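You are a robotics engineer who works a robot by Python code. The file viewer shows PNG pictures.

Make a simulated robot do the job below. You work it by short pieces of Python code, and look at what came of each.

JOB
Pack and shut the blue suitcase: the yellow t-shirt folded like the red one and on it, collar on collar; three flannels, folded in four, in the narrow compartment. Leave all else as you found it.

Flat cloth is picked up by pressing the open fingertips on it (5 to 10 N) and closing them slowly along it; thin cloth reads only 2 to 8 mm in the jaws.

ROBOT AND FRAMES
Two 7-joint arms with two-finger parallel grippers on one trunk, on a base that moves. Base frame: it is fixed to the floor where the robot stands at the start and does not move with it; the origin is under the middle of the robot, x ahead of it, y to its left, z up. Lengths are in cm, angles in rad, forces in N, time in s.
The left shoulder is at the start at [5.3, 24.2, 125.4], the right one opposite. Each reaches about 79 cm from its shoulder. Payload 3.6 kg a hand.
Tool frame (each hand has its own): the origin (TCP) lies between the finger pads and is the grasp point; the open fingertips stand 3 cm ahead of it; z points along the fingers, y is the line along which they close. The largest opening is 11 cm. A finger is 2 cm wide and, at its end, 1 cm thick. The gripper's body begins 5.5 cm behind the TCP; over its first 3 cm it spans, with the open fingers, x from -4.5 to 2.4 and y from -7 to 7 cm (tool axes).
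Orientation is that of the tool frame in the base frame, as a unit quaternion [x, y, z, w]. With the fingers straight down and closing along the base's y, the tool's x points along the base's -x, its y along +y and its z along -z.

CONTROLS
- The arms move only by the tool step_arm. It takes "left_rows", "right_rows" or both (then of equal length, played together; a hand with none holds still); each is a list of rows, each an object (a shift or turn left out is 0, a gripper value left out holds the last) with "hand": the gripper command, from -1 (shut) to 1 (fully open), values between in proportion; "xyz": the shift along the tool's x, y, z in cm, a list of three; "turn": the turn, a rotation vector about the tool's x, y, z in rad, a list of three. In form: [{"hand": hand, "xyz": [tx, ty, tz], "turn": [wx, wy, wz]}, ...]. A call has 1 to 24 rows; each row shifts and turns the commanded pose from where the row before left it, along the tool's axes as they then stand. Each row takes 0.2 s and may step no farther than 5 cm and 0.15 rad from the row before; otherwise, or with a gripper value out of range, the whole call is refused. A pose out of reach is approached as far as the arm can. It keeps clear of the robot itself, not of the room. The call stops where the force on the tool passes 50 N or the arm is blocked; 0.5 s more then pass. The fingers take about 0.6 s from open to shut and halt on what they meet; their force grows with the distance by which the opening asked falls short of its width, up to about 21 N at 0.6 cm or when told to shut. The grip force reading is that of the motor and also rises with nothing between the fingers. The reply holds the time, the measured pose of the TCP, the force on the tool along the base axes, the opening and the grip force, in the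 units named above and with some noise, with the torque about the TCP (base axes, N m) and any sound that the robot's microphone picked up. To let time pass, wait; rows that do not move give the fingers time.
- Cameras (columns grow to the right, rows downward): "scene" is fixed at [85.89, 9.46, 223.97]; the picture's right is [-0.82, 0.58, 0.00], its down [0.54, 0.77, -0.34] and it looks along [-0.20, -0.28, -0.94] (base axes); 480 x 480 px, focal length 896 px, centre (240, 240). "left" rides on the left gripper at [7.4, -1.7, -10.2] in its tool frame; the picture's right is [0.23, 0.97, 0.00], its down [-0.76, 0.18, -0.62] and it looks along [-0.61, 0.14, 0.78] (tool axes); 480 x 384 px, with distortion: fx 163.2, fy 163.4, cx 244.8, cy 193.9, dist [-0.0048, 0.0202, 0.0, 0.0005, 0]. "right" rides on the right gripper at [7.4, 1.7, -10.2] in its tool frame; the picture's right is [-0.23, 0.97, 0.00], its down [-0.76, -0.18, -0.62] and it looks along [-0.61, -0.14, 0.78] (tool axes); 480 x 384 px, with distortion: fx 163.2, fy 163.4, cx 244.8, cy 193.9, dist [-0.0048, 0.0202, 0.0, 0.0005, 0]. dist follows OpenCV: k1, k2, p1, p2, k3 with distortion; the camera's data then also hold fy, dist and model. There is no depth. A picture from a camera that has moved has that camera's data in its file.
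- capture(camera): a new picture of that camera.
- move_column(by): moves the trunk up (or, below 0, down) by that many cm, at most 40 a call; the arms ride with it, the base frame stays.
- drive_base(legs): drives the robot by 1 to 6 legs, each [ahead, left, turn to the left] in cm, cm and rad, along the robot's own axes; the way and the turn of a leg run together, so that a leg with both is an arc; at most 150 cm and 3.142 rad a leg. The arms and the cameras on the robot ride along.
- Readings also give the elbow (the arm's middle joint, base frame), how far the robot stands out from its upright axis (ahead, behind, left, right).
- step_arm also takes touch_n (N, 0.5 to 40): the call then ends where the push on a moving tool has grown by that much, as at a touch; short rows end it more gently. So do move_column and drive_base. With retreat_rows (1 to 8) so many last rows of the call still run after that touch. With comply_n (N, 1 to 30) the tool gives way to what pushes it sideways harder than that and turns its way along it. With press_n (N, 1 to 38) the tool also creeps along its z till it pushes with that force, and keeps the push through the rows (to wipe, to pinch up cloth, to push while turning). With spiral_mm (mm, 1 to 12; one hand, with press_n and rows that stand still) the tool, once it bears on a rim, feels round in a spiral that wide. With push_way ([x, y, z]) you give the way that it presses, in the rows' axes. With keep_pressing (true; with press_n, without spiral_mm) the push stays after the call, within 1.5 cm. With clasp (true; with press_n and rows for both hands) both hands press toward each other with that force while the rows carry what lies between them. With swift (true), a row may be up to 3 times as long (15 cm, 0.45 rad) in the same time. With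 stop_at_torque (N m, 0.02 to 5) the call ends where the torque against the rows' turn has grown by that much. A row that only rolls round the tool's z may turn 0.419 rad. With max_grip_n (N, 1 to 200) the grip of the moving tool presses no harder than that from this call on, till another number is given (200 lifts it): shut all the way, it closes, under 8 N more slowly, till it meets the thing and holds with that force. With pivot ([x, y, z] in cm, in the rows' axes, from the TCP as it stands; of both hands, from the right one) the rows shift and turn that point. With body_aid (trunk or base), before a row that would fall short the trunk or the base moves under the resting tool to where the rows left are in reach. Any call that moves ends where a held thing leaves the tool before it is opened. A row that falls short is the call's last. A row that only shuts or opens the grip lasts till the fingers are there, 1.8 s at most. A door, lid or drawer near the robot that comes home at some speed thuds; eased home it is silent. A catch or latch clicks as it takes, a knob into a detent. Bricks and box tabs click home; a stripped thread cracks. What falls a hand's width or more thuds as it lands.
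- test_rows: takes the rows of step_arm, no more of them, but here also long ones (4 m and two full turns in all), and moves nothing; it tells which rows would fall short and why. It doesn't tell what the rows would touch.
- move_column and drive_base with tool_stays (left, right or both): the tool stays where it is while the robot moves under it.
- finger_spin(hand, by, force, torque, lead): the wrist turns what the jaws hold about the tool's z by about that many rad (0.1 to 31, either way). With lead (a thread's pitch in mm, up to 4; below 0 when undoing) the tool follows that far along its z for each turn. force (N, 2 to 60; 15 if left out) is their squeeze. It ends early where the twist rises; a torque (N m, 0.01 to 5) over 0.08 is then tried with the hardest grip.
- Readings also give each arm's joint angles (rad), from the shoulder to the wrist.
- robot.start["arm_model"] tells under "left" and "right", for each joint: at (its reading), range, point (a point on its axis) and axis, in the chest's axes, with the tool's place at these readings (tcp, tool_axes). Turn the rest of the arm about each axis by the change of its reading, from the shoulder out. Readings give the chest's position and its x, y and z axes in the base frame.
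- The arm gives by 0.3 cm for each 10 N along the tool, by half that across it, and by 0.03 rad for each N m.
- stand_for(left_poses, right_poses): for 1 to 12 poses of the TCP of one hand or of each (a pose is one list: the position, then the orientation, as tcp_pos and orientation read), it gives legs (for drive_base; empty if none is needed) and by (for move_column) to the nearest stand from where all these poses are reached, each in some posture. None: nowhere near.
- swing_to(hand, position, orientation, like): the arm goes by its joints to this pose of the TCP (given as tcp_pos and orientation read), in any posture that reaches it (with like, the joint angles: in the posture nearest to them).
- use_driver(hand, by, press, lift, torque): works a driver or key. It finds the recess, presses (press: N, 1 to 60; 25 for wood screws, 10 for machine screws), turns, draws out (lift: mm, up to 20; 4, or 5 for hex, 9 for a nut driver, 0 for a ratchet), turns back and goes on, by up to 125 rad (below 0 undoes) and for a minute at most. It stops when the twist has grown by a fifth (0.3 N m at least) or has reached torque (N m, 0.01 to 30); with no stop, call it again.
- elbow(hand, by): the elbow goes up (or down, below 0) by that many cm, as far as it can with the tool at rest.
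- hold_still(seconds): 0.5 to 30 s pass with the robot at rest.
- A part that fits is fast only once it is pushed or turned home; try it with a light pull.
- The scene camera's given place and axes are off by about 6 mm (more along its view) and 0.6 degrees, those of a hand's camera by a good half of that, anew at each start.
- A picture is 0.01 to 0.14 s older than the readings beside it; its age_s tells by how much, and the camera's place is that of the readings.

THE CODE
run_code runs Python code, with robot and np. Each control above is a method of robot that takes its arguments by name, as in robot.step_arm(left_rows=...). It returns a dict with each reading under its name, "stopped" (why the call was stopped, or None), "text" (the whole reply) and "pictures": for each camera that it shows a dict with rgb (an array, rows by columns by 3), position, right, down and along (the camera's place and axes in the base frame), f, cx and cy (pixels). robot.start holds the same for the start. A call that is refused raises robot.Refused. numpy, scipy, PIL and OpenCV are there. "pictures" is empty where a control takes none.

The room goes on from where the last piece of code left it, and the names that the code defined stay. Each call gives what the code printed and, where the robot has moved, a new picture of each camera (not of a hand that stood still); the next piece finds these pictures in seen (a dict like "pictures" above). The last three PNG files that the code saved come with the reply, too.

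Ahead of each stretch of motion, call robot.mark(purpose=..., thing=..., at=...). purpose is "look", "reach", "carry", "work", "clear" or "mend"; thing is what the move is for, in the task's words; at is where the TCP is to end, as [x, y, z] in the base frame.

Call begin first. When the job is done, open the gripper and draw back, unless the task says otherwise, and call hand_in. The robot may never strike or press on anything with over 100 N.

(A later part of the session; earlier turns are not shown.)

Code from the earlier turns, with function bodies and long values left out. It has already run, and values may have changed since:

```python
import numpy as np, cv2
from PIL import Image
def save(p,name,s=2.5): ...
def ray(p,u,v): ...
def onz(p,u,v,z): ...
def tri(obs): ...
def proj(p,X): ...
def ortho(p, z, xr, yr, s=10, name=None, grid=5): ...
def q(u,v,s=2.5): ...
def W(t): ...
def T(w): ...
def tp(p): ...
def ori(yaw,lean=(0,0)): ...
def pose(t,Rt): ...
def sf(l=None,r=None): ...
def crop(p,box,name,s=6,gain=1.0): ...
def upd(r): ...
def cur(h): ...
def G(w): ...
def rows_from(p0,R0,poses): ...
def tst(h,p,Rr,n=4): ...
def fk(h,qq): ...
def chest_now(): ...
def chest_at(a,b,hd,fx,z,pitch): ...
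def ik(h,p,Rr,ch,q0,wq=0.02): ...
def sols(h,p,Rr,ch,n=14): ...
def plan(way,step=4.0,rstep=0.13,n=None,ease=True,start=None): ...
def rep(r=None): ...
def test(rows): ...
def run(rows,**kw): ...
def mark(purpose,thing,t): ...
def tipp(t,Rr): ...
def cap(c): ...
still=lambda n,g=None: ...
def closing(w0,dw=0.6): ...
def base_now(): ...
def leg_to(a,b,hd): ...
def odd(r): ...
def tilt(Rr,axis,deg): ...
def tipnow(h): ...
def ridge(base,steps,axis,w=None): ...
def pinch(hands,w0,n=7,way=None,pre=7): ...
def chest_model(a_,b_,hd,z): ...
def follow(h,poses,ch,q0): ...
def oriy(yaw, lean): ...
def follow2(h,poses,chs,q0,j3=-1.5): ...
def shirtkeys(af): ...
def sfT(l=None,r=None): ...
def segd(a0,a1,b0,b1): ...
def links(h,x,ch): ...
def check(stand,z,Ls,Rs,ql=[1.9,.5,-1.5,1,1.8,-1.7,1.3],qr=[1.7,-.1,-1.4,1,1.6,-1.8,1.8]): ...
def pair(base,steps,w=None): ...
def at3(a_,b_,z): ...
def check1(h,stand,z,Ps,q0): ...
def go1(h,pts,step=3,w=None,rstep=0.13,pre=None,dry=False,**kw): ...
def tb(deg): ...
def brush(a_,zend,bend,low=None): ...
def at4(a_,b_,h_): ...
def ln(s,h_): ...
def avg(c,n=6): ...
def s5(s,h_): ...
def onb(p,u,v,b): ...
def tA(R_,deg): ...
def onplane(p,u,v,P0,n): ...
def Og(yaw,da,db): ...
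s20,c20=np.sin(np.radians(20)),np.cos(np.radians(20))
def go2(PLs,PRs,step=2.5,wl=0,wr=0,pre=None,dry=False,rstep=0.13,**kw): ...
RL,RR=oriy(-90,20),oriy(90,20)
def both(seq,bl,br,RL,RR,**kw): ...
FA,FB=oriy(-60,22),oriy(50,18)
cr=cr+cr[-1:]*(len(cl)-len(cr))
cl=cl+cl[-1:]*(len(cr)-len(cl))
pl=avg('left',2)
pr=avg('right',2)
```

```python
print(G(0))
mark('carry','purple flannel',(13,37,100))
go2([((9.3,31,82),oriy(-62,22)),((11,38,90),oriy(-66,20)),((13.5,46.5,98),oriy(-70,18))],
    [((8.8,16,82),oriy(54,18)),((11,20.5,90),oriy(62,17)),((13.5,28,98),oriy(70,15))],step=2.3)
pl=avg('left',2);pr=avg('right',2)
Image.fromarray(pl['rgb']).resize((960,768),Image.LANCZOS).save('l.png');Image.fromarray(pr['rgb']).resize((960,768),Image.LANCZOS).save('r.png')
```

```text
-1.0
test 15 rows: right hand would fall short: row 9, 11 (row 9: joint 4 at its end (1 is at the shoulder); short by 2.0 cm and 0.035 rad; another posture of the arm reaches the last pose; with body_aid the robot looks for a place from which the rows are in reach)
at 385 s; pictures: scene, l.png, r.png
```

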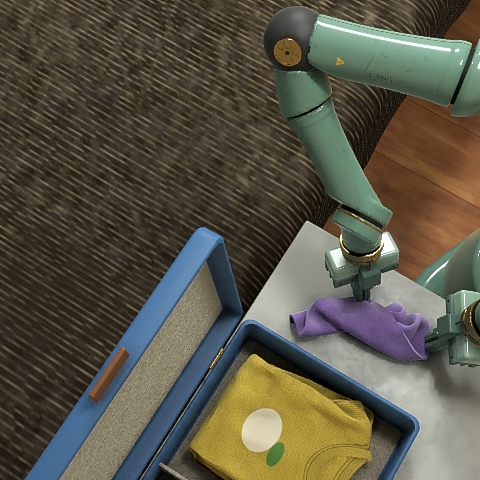

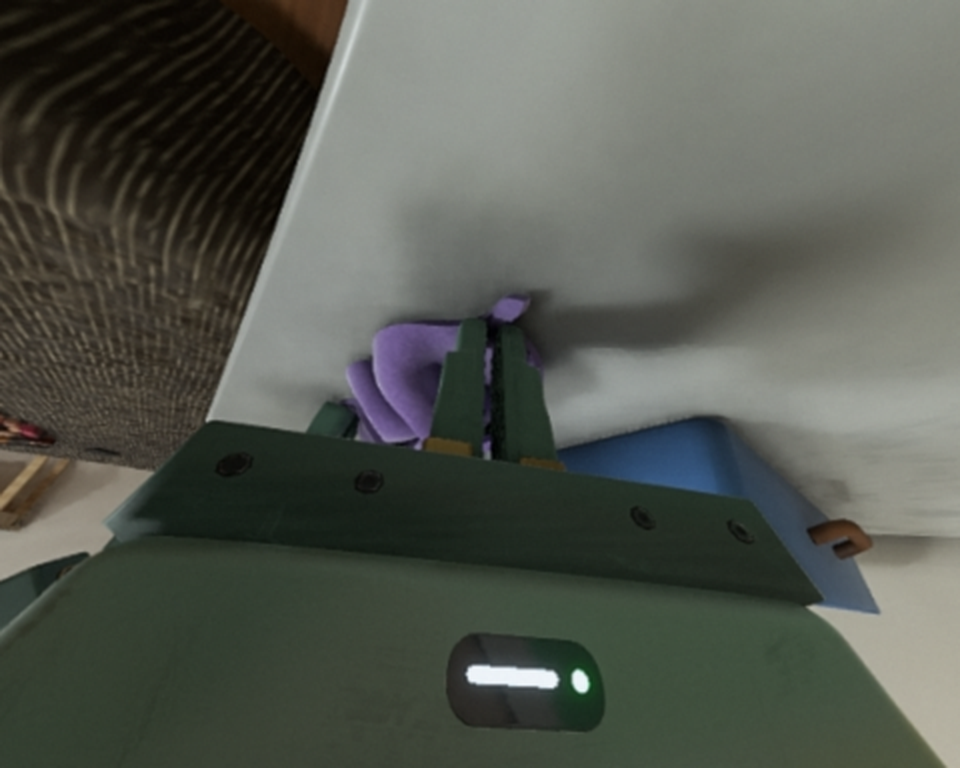

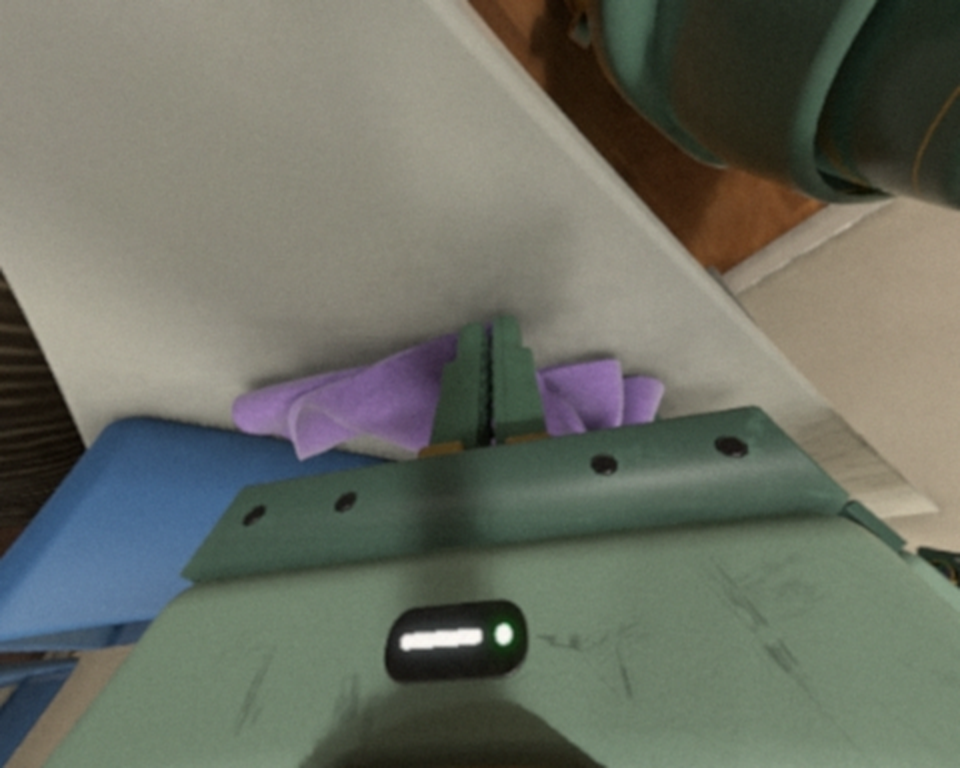

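```python
go2([((9.8,31,82),oriy(-62,22)),((13,38,90),oriy(-66,20)),((15.5,46.5,98),oriy(-70,18))],
    [((9.5,16,82),Og(54,5,12)),((13,20.5,90),Og(62,-3,10)),((15.5,28,98),Og(70,-4,10))],step=2.3)
pl=avg('left',2);pr=avg('right',2)
Image.fromarray(pl['rgb']).resize((960,768),Image.LANCZOS).save('l.png');Image.fromarray(pr['rgb']).resize((960,768),Image.LANCZOS).save('r.png')
```

```text
test 15 rows: every row is in reach
["left joints allow a turn about the tool's z of: [4.363, -2.269]", "right joints allow a turn about the tool's z of: [2.443, -3.316]", 'stopped in row 3 (left hand): the held thing left the tool; the commanded pose is now the measured one']
left: p[ 9.  31.3 83.2] tip[ 9.5 30.3 80.4] z[ 0.18 -0.32 -0.93] yaw-61 w0.0 g16.3 F[-0.  -0.6 -0.9] el[  7.  66. 104.] q[ 1.21 -0.13 -1.77  1.66  1.23 -1.42  1.1 ]
right: p[ 8.8 14.9 83.3] tip[ 9.2 15.5 80.4] z[ 0.12  0.21 -0.97] yaw53 w0.31 g3.4 F[ 0.6  0.6 -0.1] el[ -7.  -9. 118.] q[ 1.51  1.57 -2.15  2.35  1.21 -0.94  0.42]
base[-23.3  44.4] hd8.4 chest[-18.7  44.9 119.8] pitch0.138 travel[-31.1, 45.2] t386.4 stopped:stopped in row 3 (left hand): the held thing left the tool; the commanded pose is now the measured one
at 386 s; pictures: scene, right, left, l.png, r.png
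```

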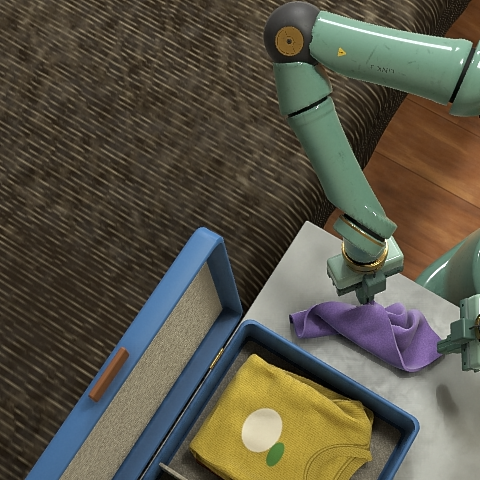

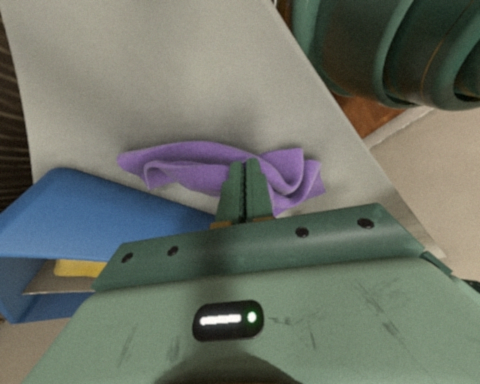

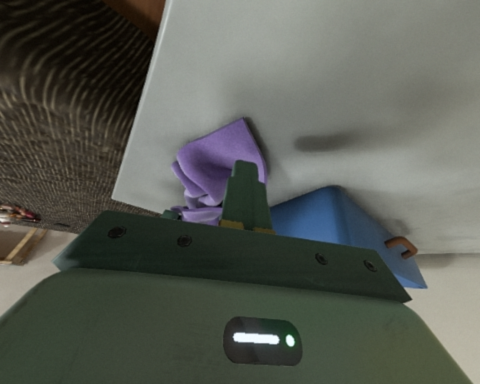

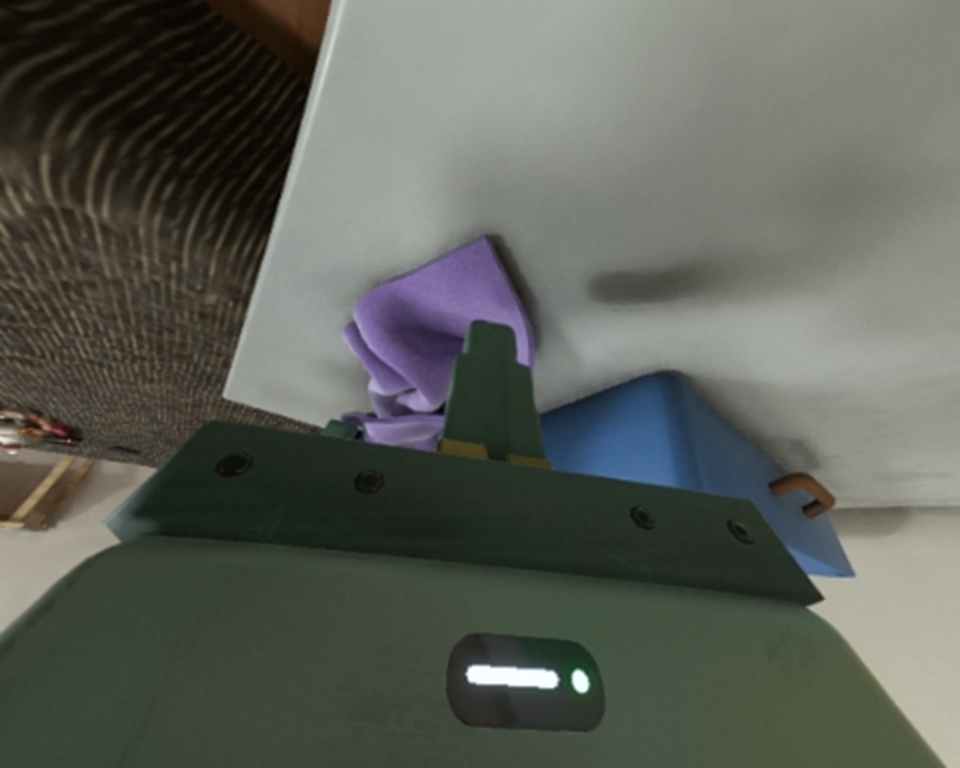

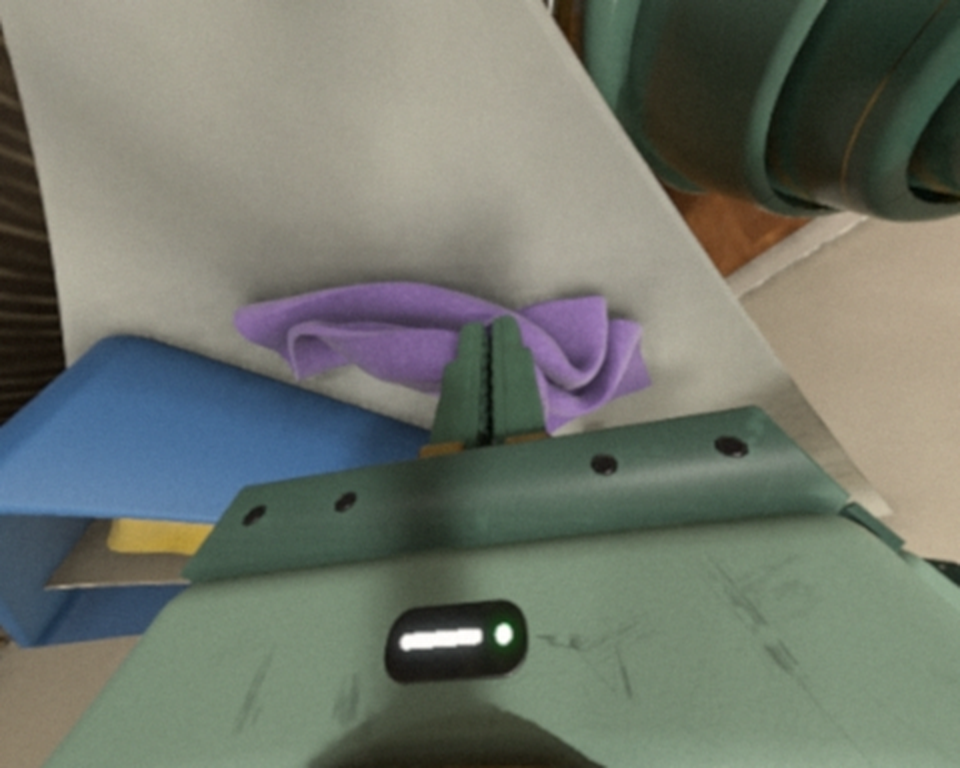

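```python
pl=avg('left',4);ps=avg('scene',4)
ortho(pl,76.9,(-2,24),(8,38),28,'ol.png');ortho(ps,77.2,(-2,24),(2,38),28,'os.png')
```

```text
at 386 s; pictures: ol.png, os.png
```

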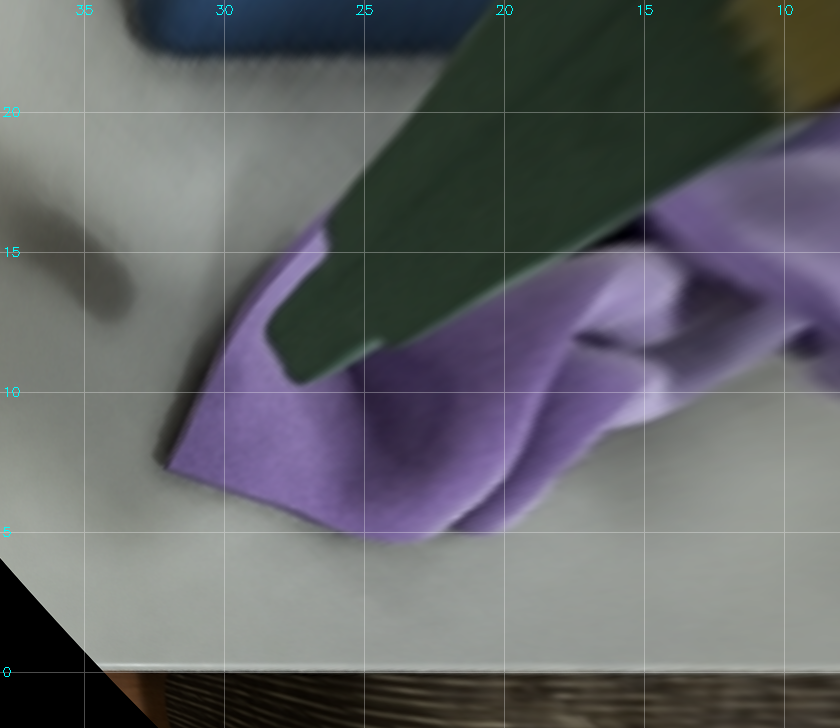

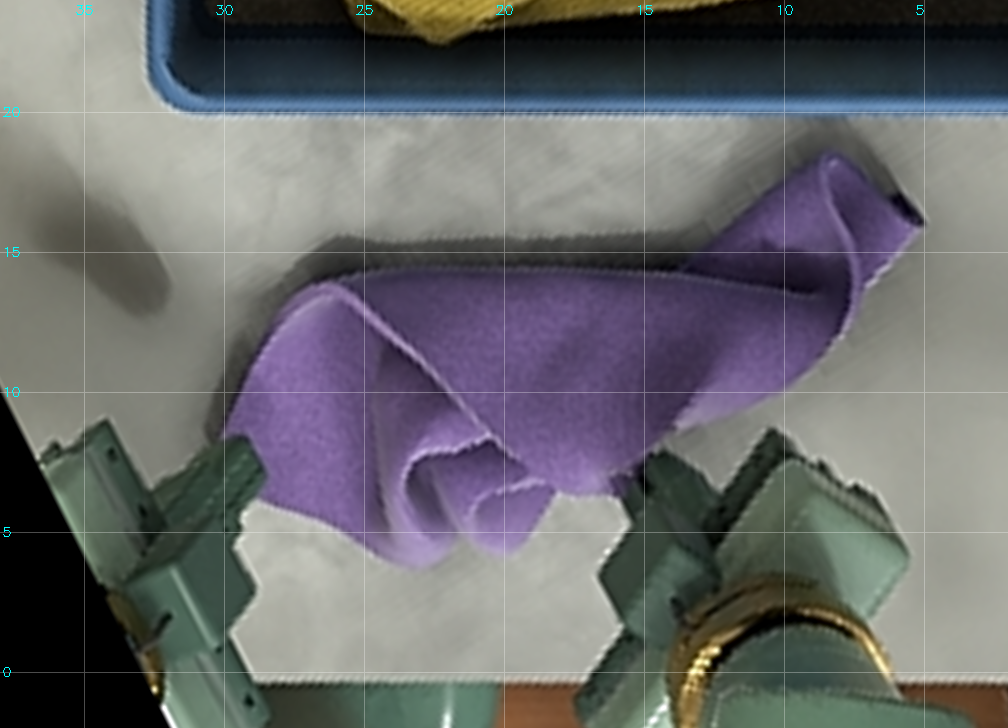

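```python
mark('mend','purple flannel',(8.7,28.7,79.6))
FA=oriy(-66,16)
s16,c16=np.sin(np.radians(16)),np.cos(np.radians(16))
r=go1('left',[((9.3,29.0,79.6),oriy(-64,18)),((9.1,27.9,77.5),FA)],step=1.2,w=4.7)
if r: r=run({'left_rows':still(6)+closing(4.7,0.6)},press_n=8,push_way=[s16,0,c16])
pl=avg('left',2)
Image.fromarray(pl['rgb'][80:260,130:370]).resize((960,720),Image.BICUBIC).save('l.png')
```

```text
test 4 rows: every row is in reach
["left joints allow a turn about the tool's z of: [4.014, -2.269]"]
left: p[ 8.8 28.6 80.4] tip[ 9.1 27.9 77.5] z[ 0.11 -0.25 -0.96] yaw-66 w4.7 g0.0 F[ 0.4 -0.4 -0.6] el[  6.  62. 104.] q[ 1.17 -0.26 -1.8   1.42  1.33 -1.41  0.92]
right: p[ 8.8 14.9 83.4] tip[ 9.1 15.5 80.4] z[ 0.12  0.21 -0.97] yaw53 w0.31 g3.2 F[0.4 0.6 0.1] el[ -7.  -9. 118.] q[ 1.51  1.57 -2.14  2.35  1.21 -0.95  0.42]
base[-23.3  44.4] hd8.4 chest[-18.8  44.9 119.8] pitch0.138 travel[-31.1, 45.2] t387.5 stopped:None
["left joints allow a turn about the tool's z of: [4.014, -2.269]"]
left: p[ 8.7 28.6 79.5] tip[ 9.  27.9 76.6] z[ 0.11 -0.25 -0.96] yaw-66 w0.72 g4.0 F[0.5 0.8 8.2] el[  6.  62. 104.] q[ 1.15 -0.26 -1.81  1.4   1.31 -1.39  0.9 ]
right: p[ 8.8 14.9 83.3] tip[ 9.1 15.5 80.4] z[ 0.12  0.21 -0.97] yaw53 w0.31 g3.7 F[0.6 0.4 0. ] el[ -7.  -9. 118.] q[ 1.51  1.57 -2.15  2.35  1.21 -0.94  0.42]
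base[-23.3  44.4] hd8.4 chest[-18.8  44.9 119.8] pitch0.138 travel[-31.1, 45.2] t395.4 stopped:None
at 395 s; pictures: scene, left, l.png
```

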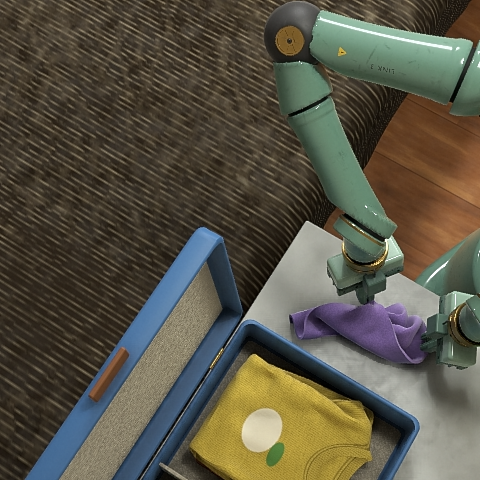

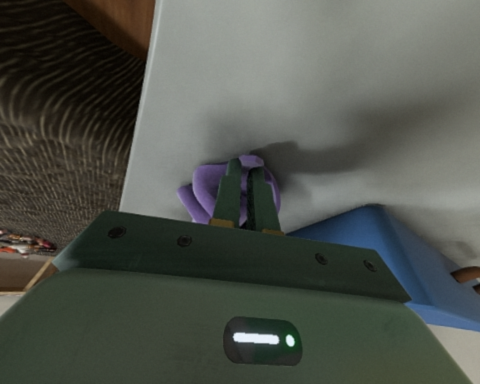

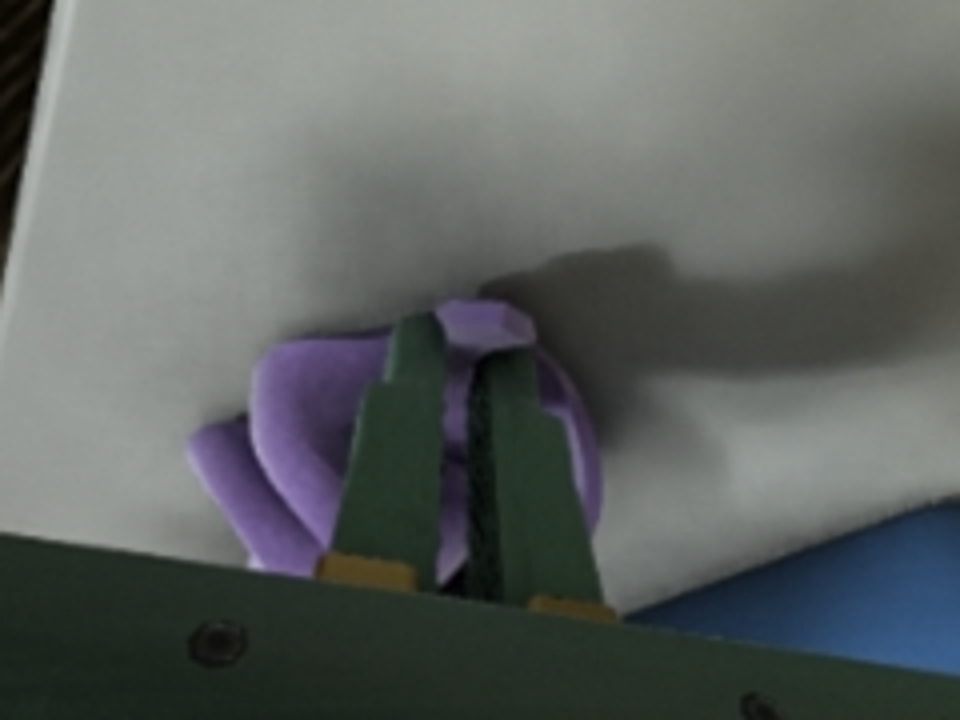

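```python
mark('carry','purple flannel',(15,37,101))
go2([((9.6,29.3,82),oriy(-66,16)),((13,36.5,90),oriy(-68,18)),((15.5,45,98.5),oriy(-72,18))],
    [((9.9,16,83),Og(54,4,12)),((13,20.5,90),Og(62,-3,10)),((15.5,28,98.5),Og(70,-4,10))],step=1.8)
pl=avg('left',2);pr=avg('right',2)
Image.fromarray(pl['rgb']).resize((960,768),Image.LANCZOS).save('l.png');Image.fromarray(pr['rgb']).resize((960,768),Image.LANCZOS).save('r.png')
```

```text
test 19 rows: every row is in reach
["left joints allow a turn about the tool's z of: [4.189, -3.316]", "right joints allow a turn about the tool's z of: [2.793, -3.665]"]
left: p[ 15.2  45.9 101.2] tip[15.5 45.  98.3] z[ 0.1  -0.29 -0.95] yaw-72 w0.65 g2.4 F[ 0.1 -0.5 -0.9] el[  9.  80. 117.] q[ 1.6   0.31 -1.48  1.98  1.91 -1.63  0.76]
right: p[ 15.7  27.5 101.5] tip[15.5 28.  98.5] z[-0.07  0.17 -0.98] yaw69 w0.31 g3.6 F[1.  0.4 0. ] el[  7.  -3. 123.] q[ 1.95  1.09 -1.83  2.27  2.22 -1.58  0.54]
base[-23.3  44.4] hd8.4 chest[-18.7  44.9 119.8] pitch0.139 travel[-31.1, 45.2] t399.7 stopped:None
at 401 s; pictures: scene, right, left, l.png, r.png
```

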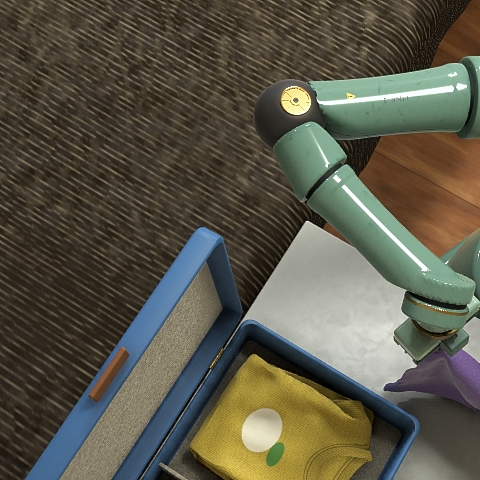

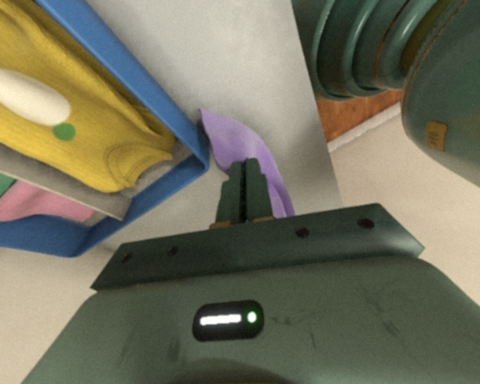

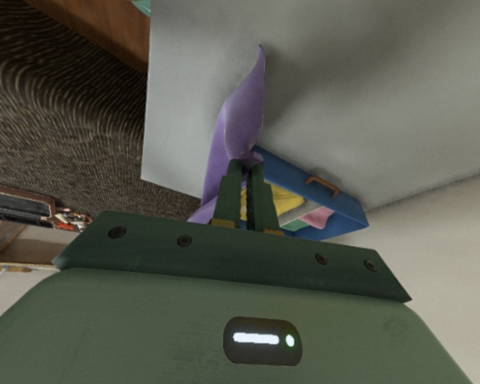

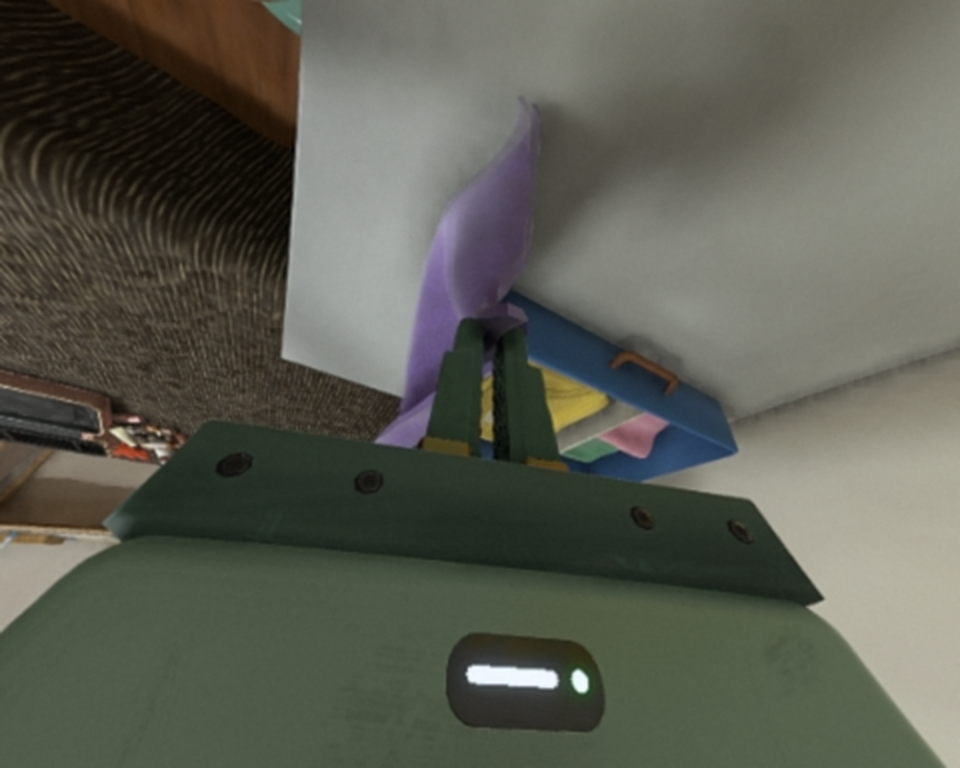

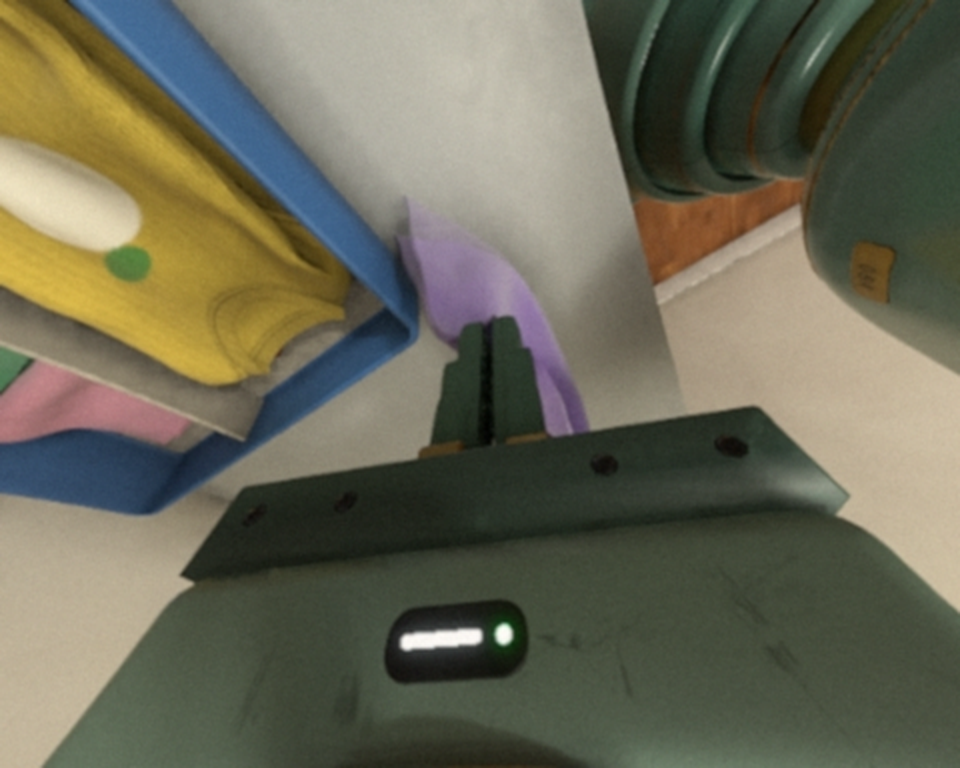

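```python
mark('carry','purple flannel',(20,56,106))
go2([((16.5,53,102),oriy(-78,18)),((20,64.6,103),oriy(-88,16))],[((16.5,35.7,102),Og(78,0,12)),((20,46.8,103),oriy(88,16))],step=2.2)
r=upd(robot.move_column(by=-19,tool_stays='both'));rep(r)
pl=avg('left',2);pr=avg('right',2)
Image.fromarray(pl['rgb']).resize((960,768),Image.LANCZOS).save('l.png');Image.fromarray(pr['rgb']).resize((960,768),Image.LANCZOS).save('r.png')
```

```text
test 11 rows: every row is in reach
["left joints allow a turn about the tool's z of: [3.665, -3.665]", "right joints allow a turn about the tool's z of: [3.316, -4.189]"]
left: p[ 20.   65.4 105.9] tip[ 20.   64.6 103. ] z[ 0.01 -0.27 -0.96] yaw-88 w0.43 g20.8 F[ 0.9 -0.4 -0.4] el[  1.  92. 119.] q[ 1.64  0.77 -1.32  1.88  2.32 -1.86  0.03]
right: p[ 19.9  45.9 105.9] tip[ 19.9  46.8 103. ] z[ 0.01  0.28 -0.96] yaw88 w0.31 g3.1 F[ 0.6  0.4 -0.2] el[ 16.  12. 125.] q[ 1.91  0.54 -1.65  1.95  2.16 -1.48  0.43]
base[-23.3  44.4] hd8.4 chest[-18.7  44.9 119.8] pitch0.139 travel[-31.1, 45.2] t403.8 stopped:None
left: p[ 19.9  65.4 106. ] tip[ 20.   64.6 103.1] z[ 0.01 -0.27 -0.96] yaw-88 w0.43 g21.0 F[ 0.4 -0.2 -0.6] el[  5.  93. 112.] q[ 2.17  0.77 -1.28  1.9   2.8  -2.12  0.32]
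right: p[ 19.8  45.9 106. ] tip[ 19.9  46.7 103.1] z[ 0.01  0.28 -0.96] yaw88 w0.31 g3.3 F[0.5 0.7 0.1] el[ 18.  12. 119.] q[ 2.4   0.54 -1.5   1.95  2.62 -1.7   0.59]
base[-23.3  44.4] hd8.4 chest[-13.1  45.7 104.9] pitch0.301 travel[-16.2, 60.1] t406.9 stopped:None
at 408 s; pictures: scene, right, left, l.png, r.png
```

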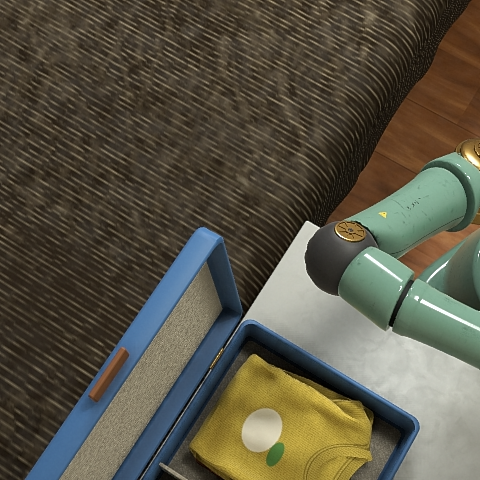

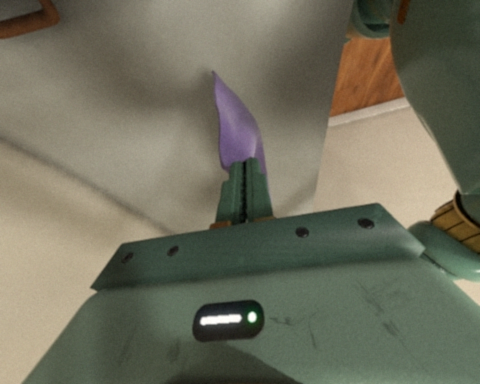

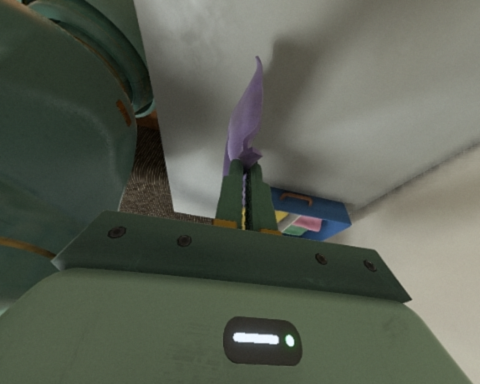

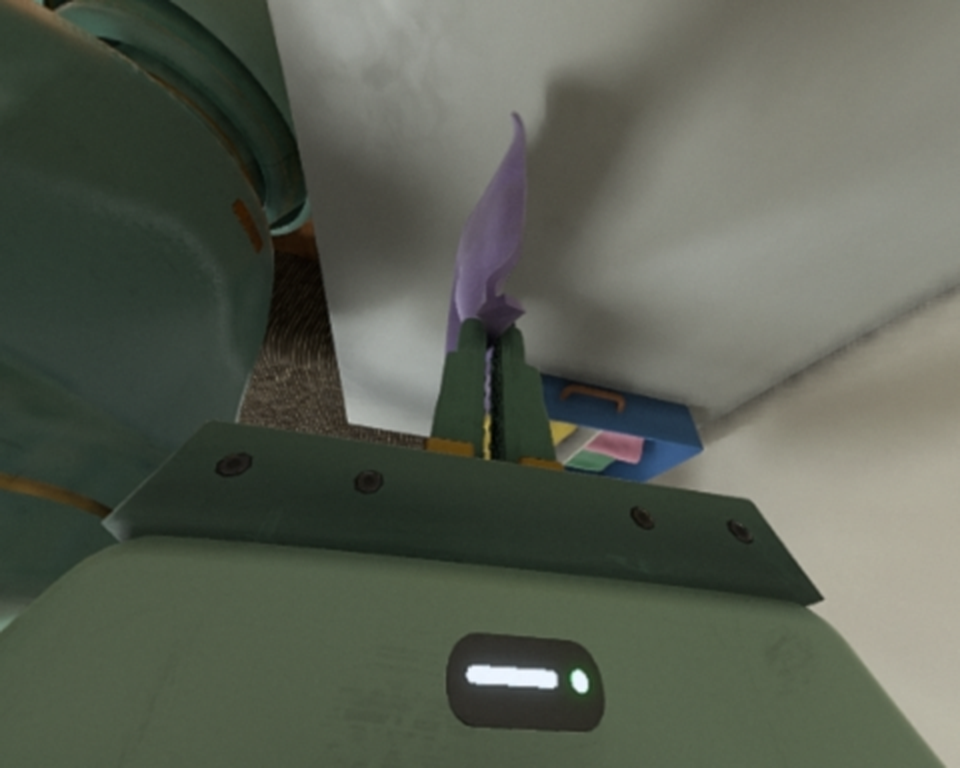

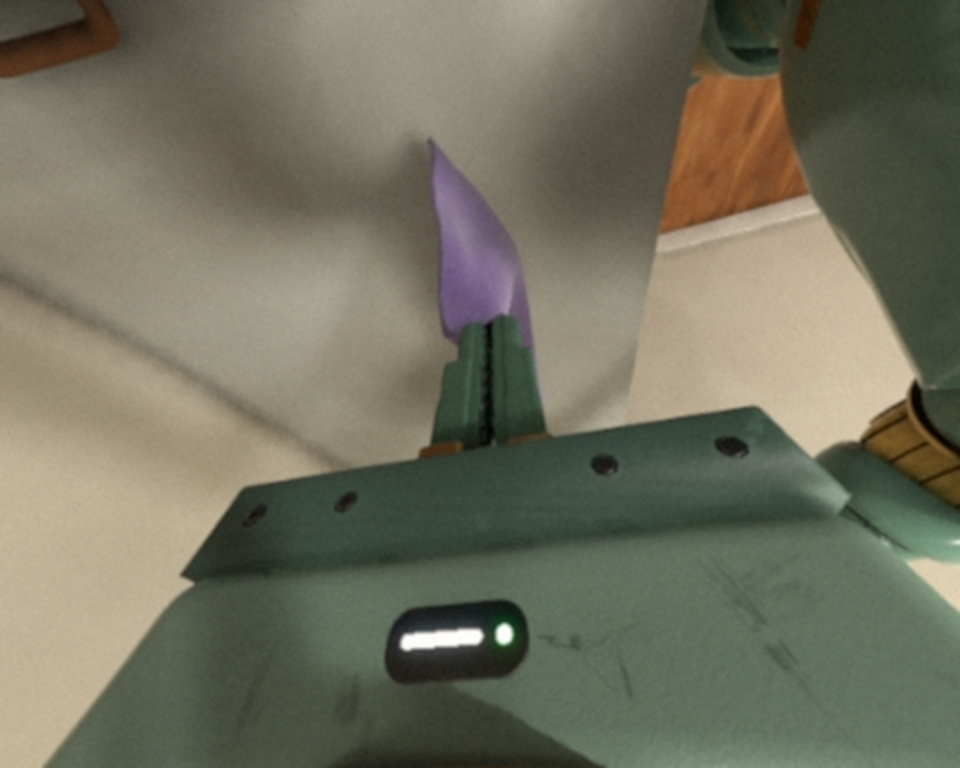

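```python
mark('carry','purple flannel',(19,57,81.5))
go2([((34,65.3,103),Og(-88,12,-16)),((48,66,102.3),Og(-88,22,-16)),((43,66.2,99.6),Og(-88,20,-16)),((34,66.3,91),Og(-88,14,-16)),((25,66.4,82.5),Og(-90,10,-16)),((18.5,66.4,78.6),Og(-90,8,-16))],
    [((34,47.2,103),Og(88,12,16)),((48,47.6,102.5),Og(88,22,16)),((43,47.6,100),Og(88,20,16)),((34,47.6,91.5),Og(86,14,16)),((24.5,47.6,82.7),Og(84,10,16)),((17.3,47.6,78.6),Og(82,8,16))],step=2.3)
pl=avg('left',3);pr=avg('right',3)
ortho(pl,76.9,(8,50),(36,78),18,'ol.png');ortho(pr,76.9,(8,50),(36,78),18,'or.png')
```

```text
test 33 rows: every row is in reach
["left joints allow a turn about the tool's z of: [2.967, -3.84]", "right joints allow a turn about the tool's z of: [3.491, -3.316]"]
["left joints allow a turn about the tool's z of: [3.142, -2.967]", "right joints allow a turn about the tool's z of: [1.92, -4.014]"]
left: p[18.  67.1 81.4] tip[18.4 66.3 78.5] z[ 0.14 -0.28 -0.95] yaw-91 w0.43 g20.9 F[ 0.5 -1.  -0.7] el[-0. 97. 96.] q[ 1.4   0.98 -1.21  2.28  1.86 -1.66  0.02]
right: p[17.  46.7 81.3] tip[17.4 47.6 78.5] z[ 0.13  0.27 -0.95] yaw83 w0.31 g3.5 F[0.9 1.4 0. ] el[ 23.  14. 104.] q[ 1.89  0.49 -1.77  2.3   1.62 -1.44  1.  ]
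base[-23.3  44.4] hd8.4 chest[-13.   45.7 104.9] pitch0.302 travel[-16.2, 60.1] t415.5 stopped:None
at 416 s; pictures: scene, right, left, ol.png, or.png
```

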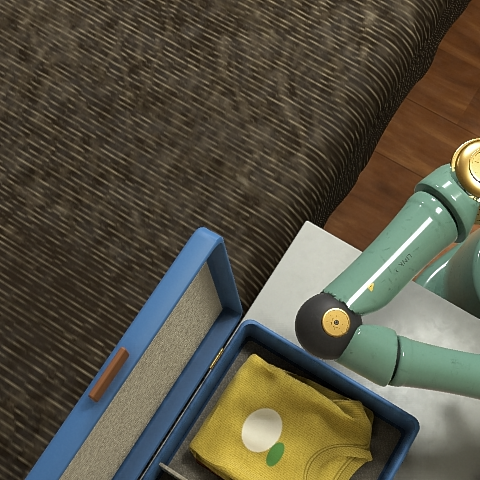

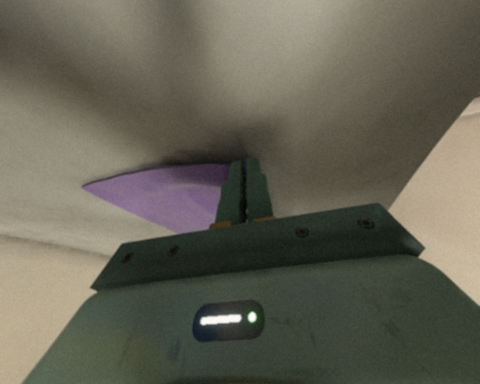

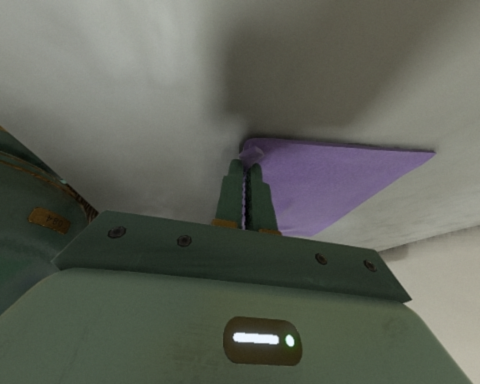

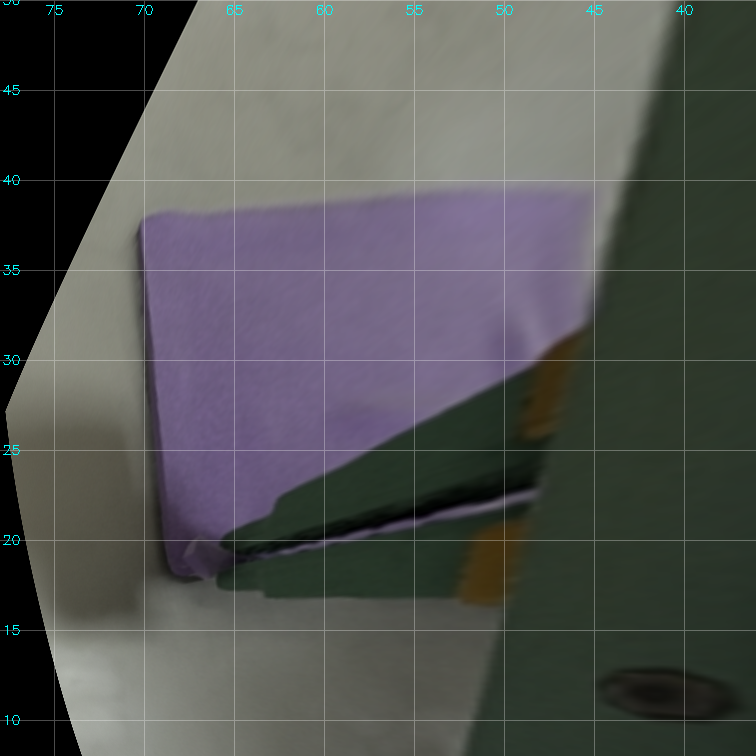

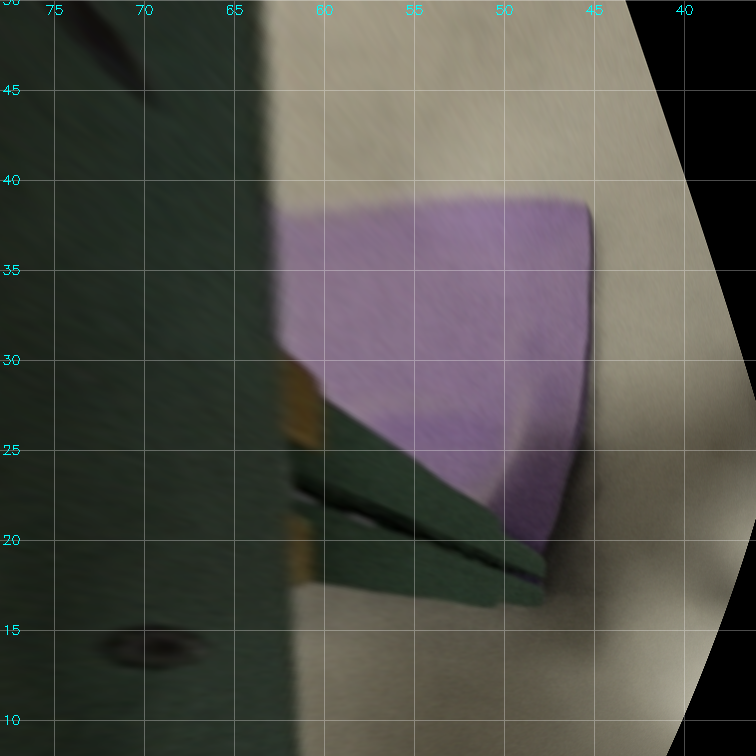

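```python
mark('reach','purple flannel',(26.5,57,90))
go2([((18.0,66.6,78.3),Og(-90,8,-16))],[((16.6,46.6,78.3),Og(82,8,16))],step=0.8)
pre={'left':still(2,G(3.5)),'right':still(2,G(3.5))}
go2([((17.8,67.2,82),Og(-90,6,-16),3.5),((22,69.5,86.5),Og(-90,3,-18),5),((26.5,69.5,87),RL,5)],
    [((16.6,46.2,82),Og(83,6,16),3.5),((21.5,45,86.5),Og(87,3,18),5),((26.5,45,87),RR,5)],step=2.5,pre=pre)
pl=avg('left',3);pr=avg('right',3)
ortho(pl,76.9,(8,50),(36,78),18,'ol.png');ortho(pr,76.9,(8,50),(36,78),18,'or.png')
```

```text
test 2 rows: every row is in reach
["left joints allow a turn about the tool's z of: [3.142, -2.967]", "right joints allow a turn about the tool's z of: [1.92, -4.014]", 'stopped in row 2 (right hand): the held thing left the tool; the commanded pose is now the measured one']
left: p[17.7 67.4 81.2] tip[18.1 66.5 78.3] z[ 0.13 -0.27 -0.95] yaw-91 w0.43 g20.9 F[ 0.5 -0.3 -0.7] el[-1. 97. 96.] q[ 1.4   0.99 -1.21  2.29  1.85 -1.66  0.02]
right: p[16.1 45.8 81.1] tip[16.6 46.6 78.3] z[ 0.14  0.28 -0.95] yaw83 w0.0 g16.9 F[0.7 1.2 0.1] el[ 22.  13. 104.] q[ 1.89  0.52 -1.78  2.35  1.59 -1.45  1.05]
base[-23.3  44.4] hd8.4 chest[-13.   45.7 104.9] pitch0.302 travel[-16.2, 60.1] t416.6 stopped:stopped in row 2 (right hand): the held thing left the tool; the commanded pose is now the measured one
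test 10 rows: every row is in reach
["left joints allow a turn about the tool's z of: [3.491, -3.84]", "right joints allow a turn about the tool's z of: [3.491, -4.014]"]
left: p[26.5 70.6 89.8] tip[26.5 69.5 87. ] z[-0.   -0.34 -0.94] yaw-90 w5.02 g0.1 F[ 0.4  0.  -0.6] el[  4.  94. 101.] q[ 1.66  0.85 -1.18  1.8   2.36 -1.92 -0.15]
right: p[26.5 44.  89.9] tip[26.5 45.  87. ] z[ 0.    0.34 -0.94] yaw90 w4.99 g0.0 F[0.4 0.3 0. ] el[ 21.   9. 107.] q[ 1.97  0.66 -1.57  1.99  2.13 -1.48  0.33]
base[-23.3  44.4] hd8.4 chest[-13.   45.7 104.9] pitch0.302 travel[-16.2, 60.1] t419.3 stopped:None
at 419 s; pictures: scene, right, left, ol.png, or.png
```

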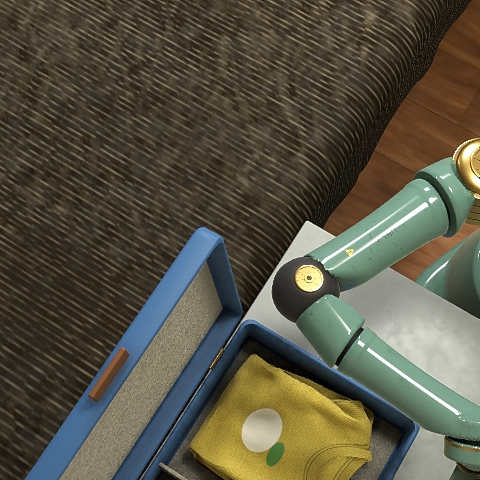

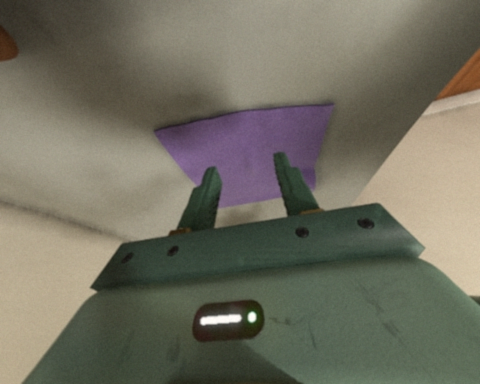

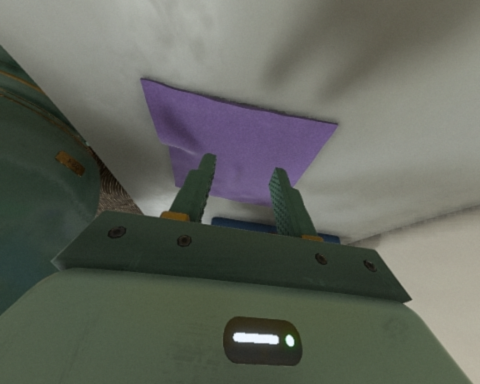

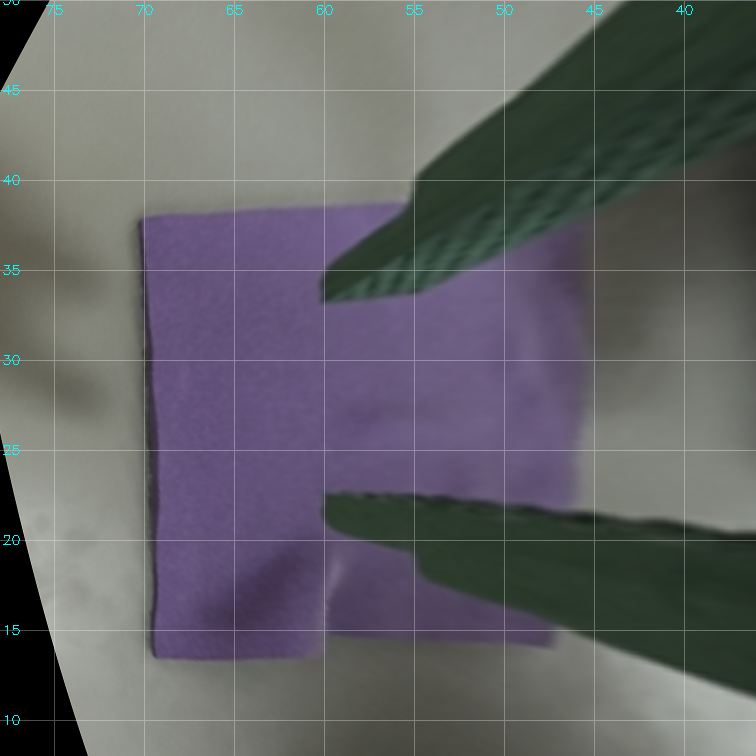

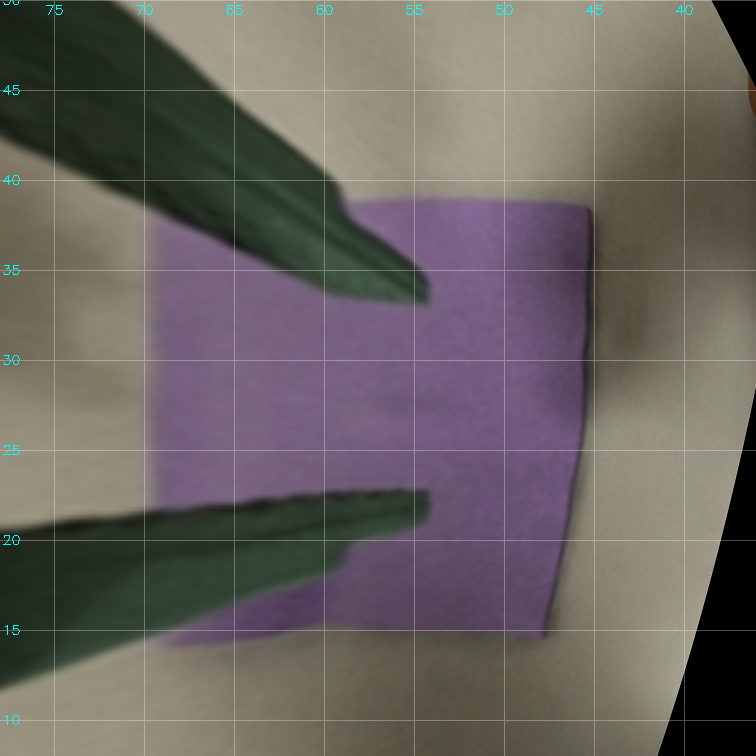

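```python
mark('work','purple flannel',(26,57,79.6))
go2([((25.75,66.1,77.5),RL)],[((26.6,48.8,77.5),RR)],step=2.5,wl=5,wr=5)
r=run({'left_rows':still(6)+closing(5),'right_rows':still(6)+closing(5)},press_n=7.5,push_way=[s20,0,c20])
pl=avg('left',2);pr=avg('right',2)
ortho(pl,76.9,(8,50),(36,78),18,'ol.png');ortho(pr,76.9,(8,50),(36,78),18,'or.png')
```

```text
test 5 rows: every row is in reach
["left joints allow a turn about the tool's z of: [3.316, -3.84]", "right joints allow a turn about the tool's z of: [2.793, -3.316]"]
left: p[25.8 67.  80.3] tip[25.8 66.  77.5] z[-0.   -0.34 -0.94] yaw-90 w5.02 g0.1 F[ 0.6 -0.3 -0.6] el[ 4. 93. 95.] q[ 1.44  0.78 -1.2   1.84  2.06 -1.74 -0.2 ]
right: p[26.6 47.8 80.3] tip[26.6 48.8 77.5] z[-0.    0.34 -0.94] yaw90 w4.99 g0.2 F[0.6 0.5 0. ] el[ 22.  13. 101.] q[ 1.76  0.53 -1.63  1.89  1.84 -1.34  0.31]
base[-23.3  44.4] hd8.4 chest[-13.   45.7 104.9] pitch0.303 travel[-16.2, 60.1] t420.8 stopped:None
["left joints allow a turn about the tool's z of: [2.967, -3.84]", "right joints allow a turn about the tool's z of: [2.793, -3.316]"]
left: p[25.8 67.1 79.6] tip[25.8 66.  76.8] z[ 0.01 -0.34 -0.94] yaw-90 w0.89 g19.7 F[-0.2  0.2  8.5] el[ 4. 93. 95.] q[ 1.42  0.78 -1.2   1.84  2.03 -1.71 -0.22]
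right: p[26.6 47.8 79.4] tip[26.6 48.8 76.6] z[ 0.    0.35 -0.94] yaw90 w0.48 g21.0 F[ 0.1 -0.   7.3] el[ 22.  13. 100.] q[ 1.74  0.53 -1.64  1.88  1.82 -1.33  0.3 ]
base[-23.3  44.4] hd8.4 chest[-13.2  45.7 104.9] pitch0.301 travel[-16.2, 60.1] t425.3 stopped:None
at 425 s; pictures: scene, right, left, ol.png, or.png
```

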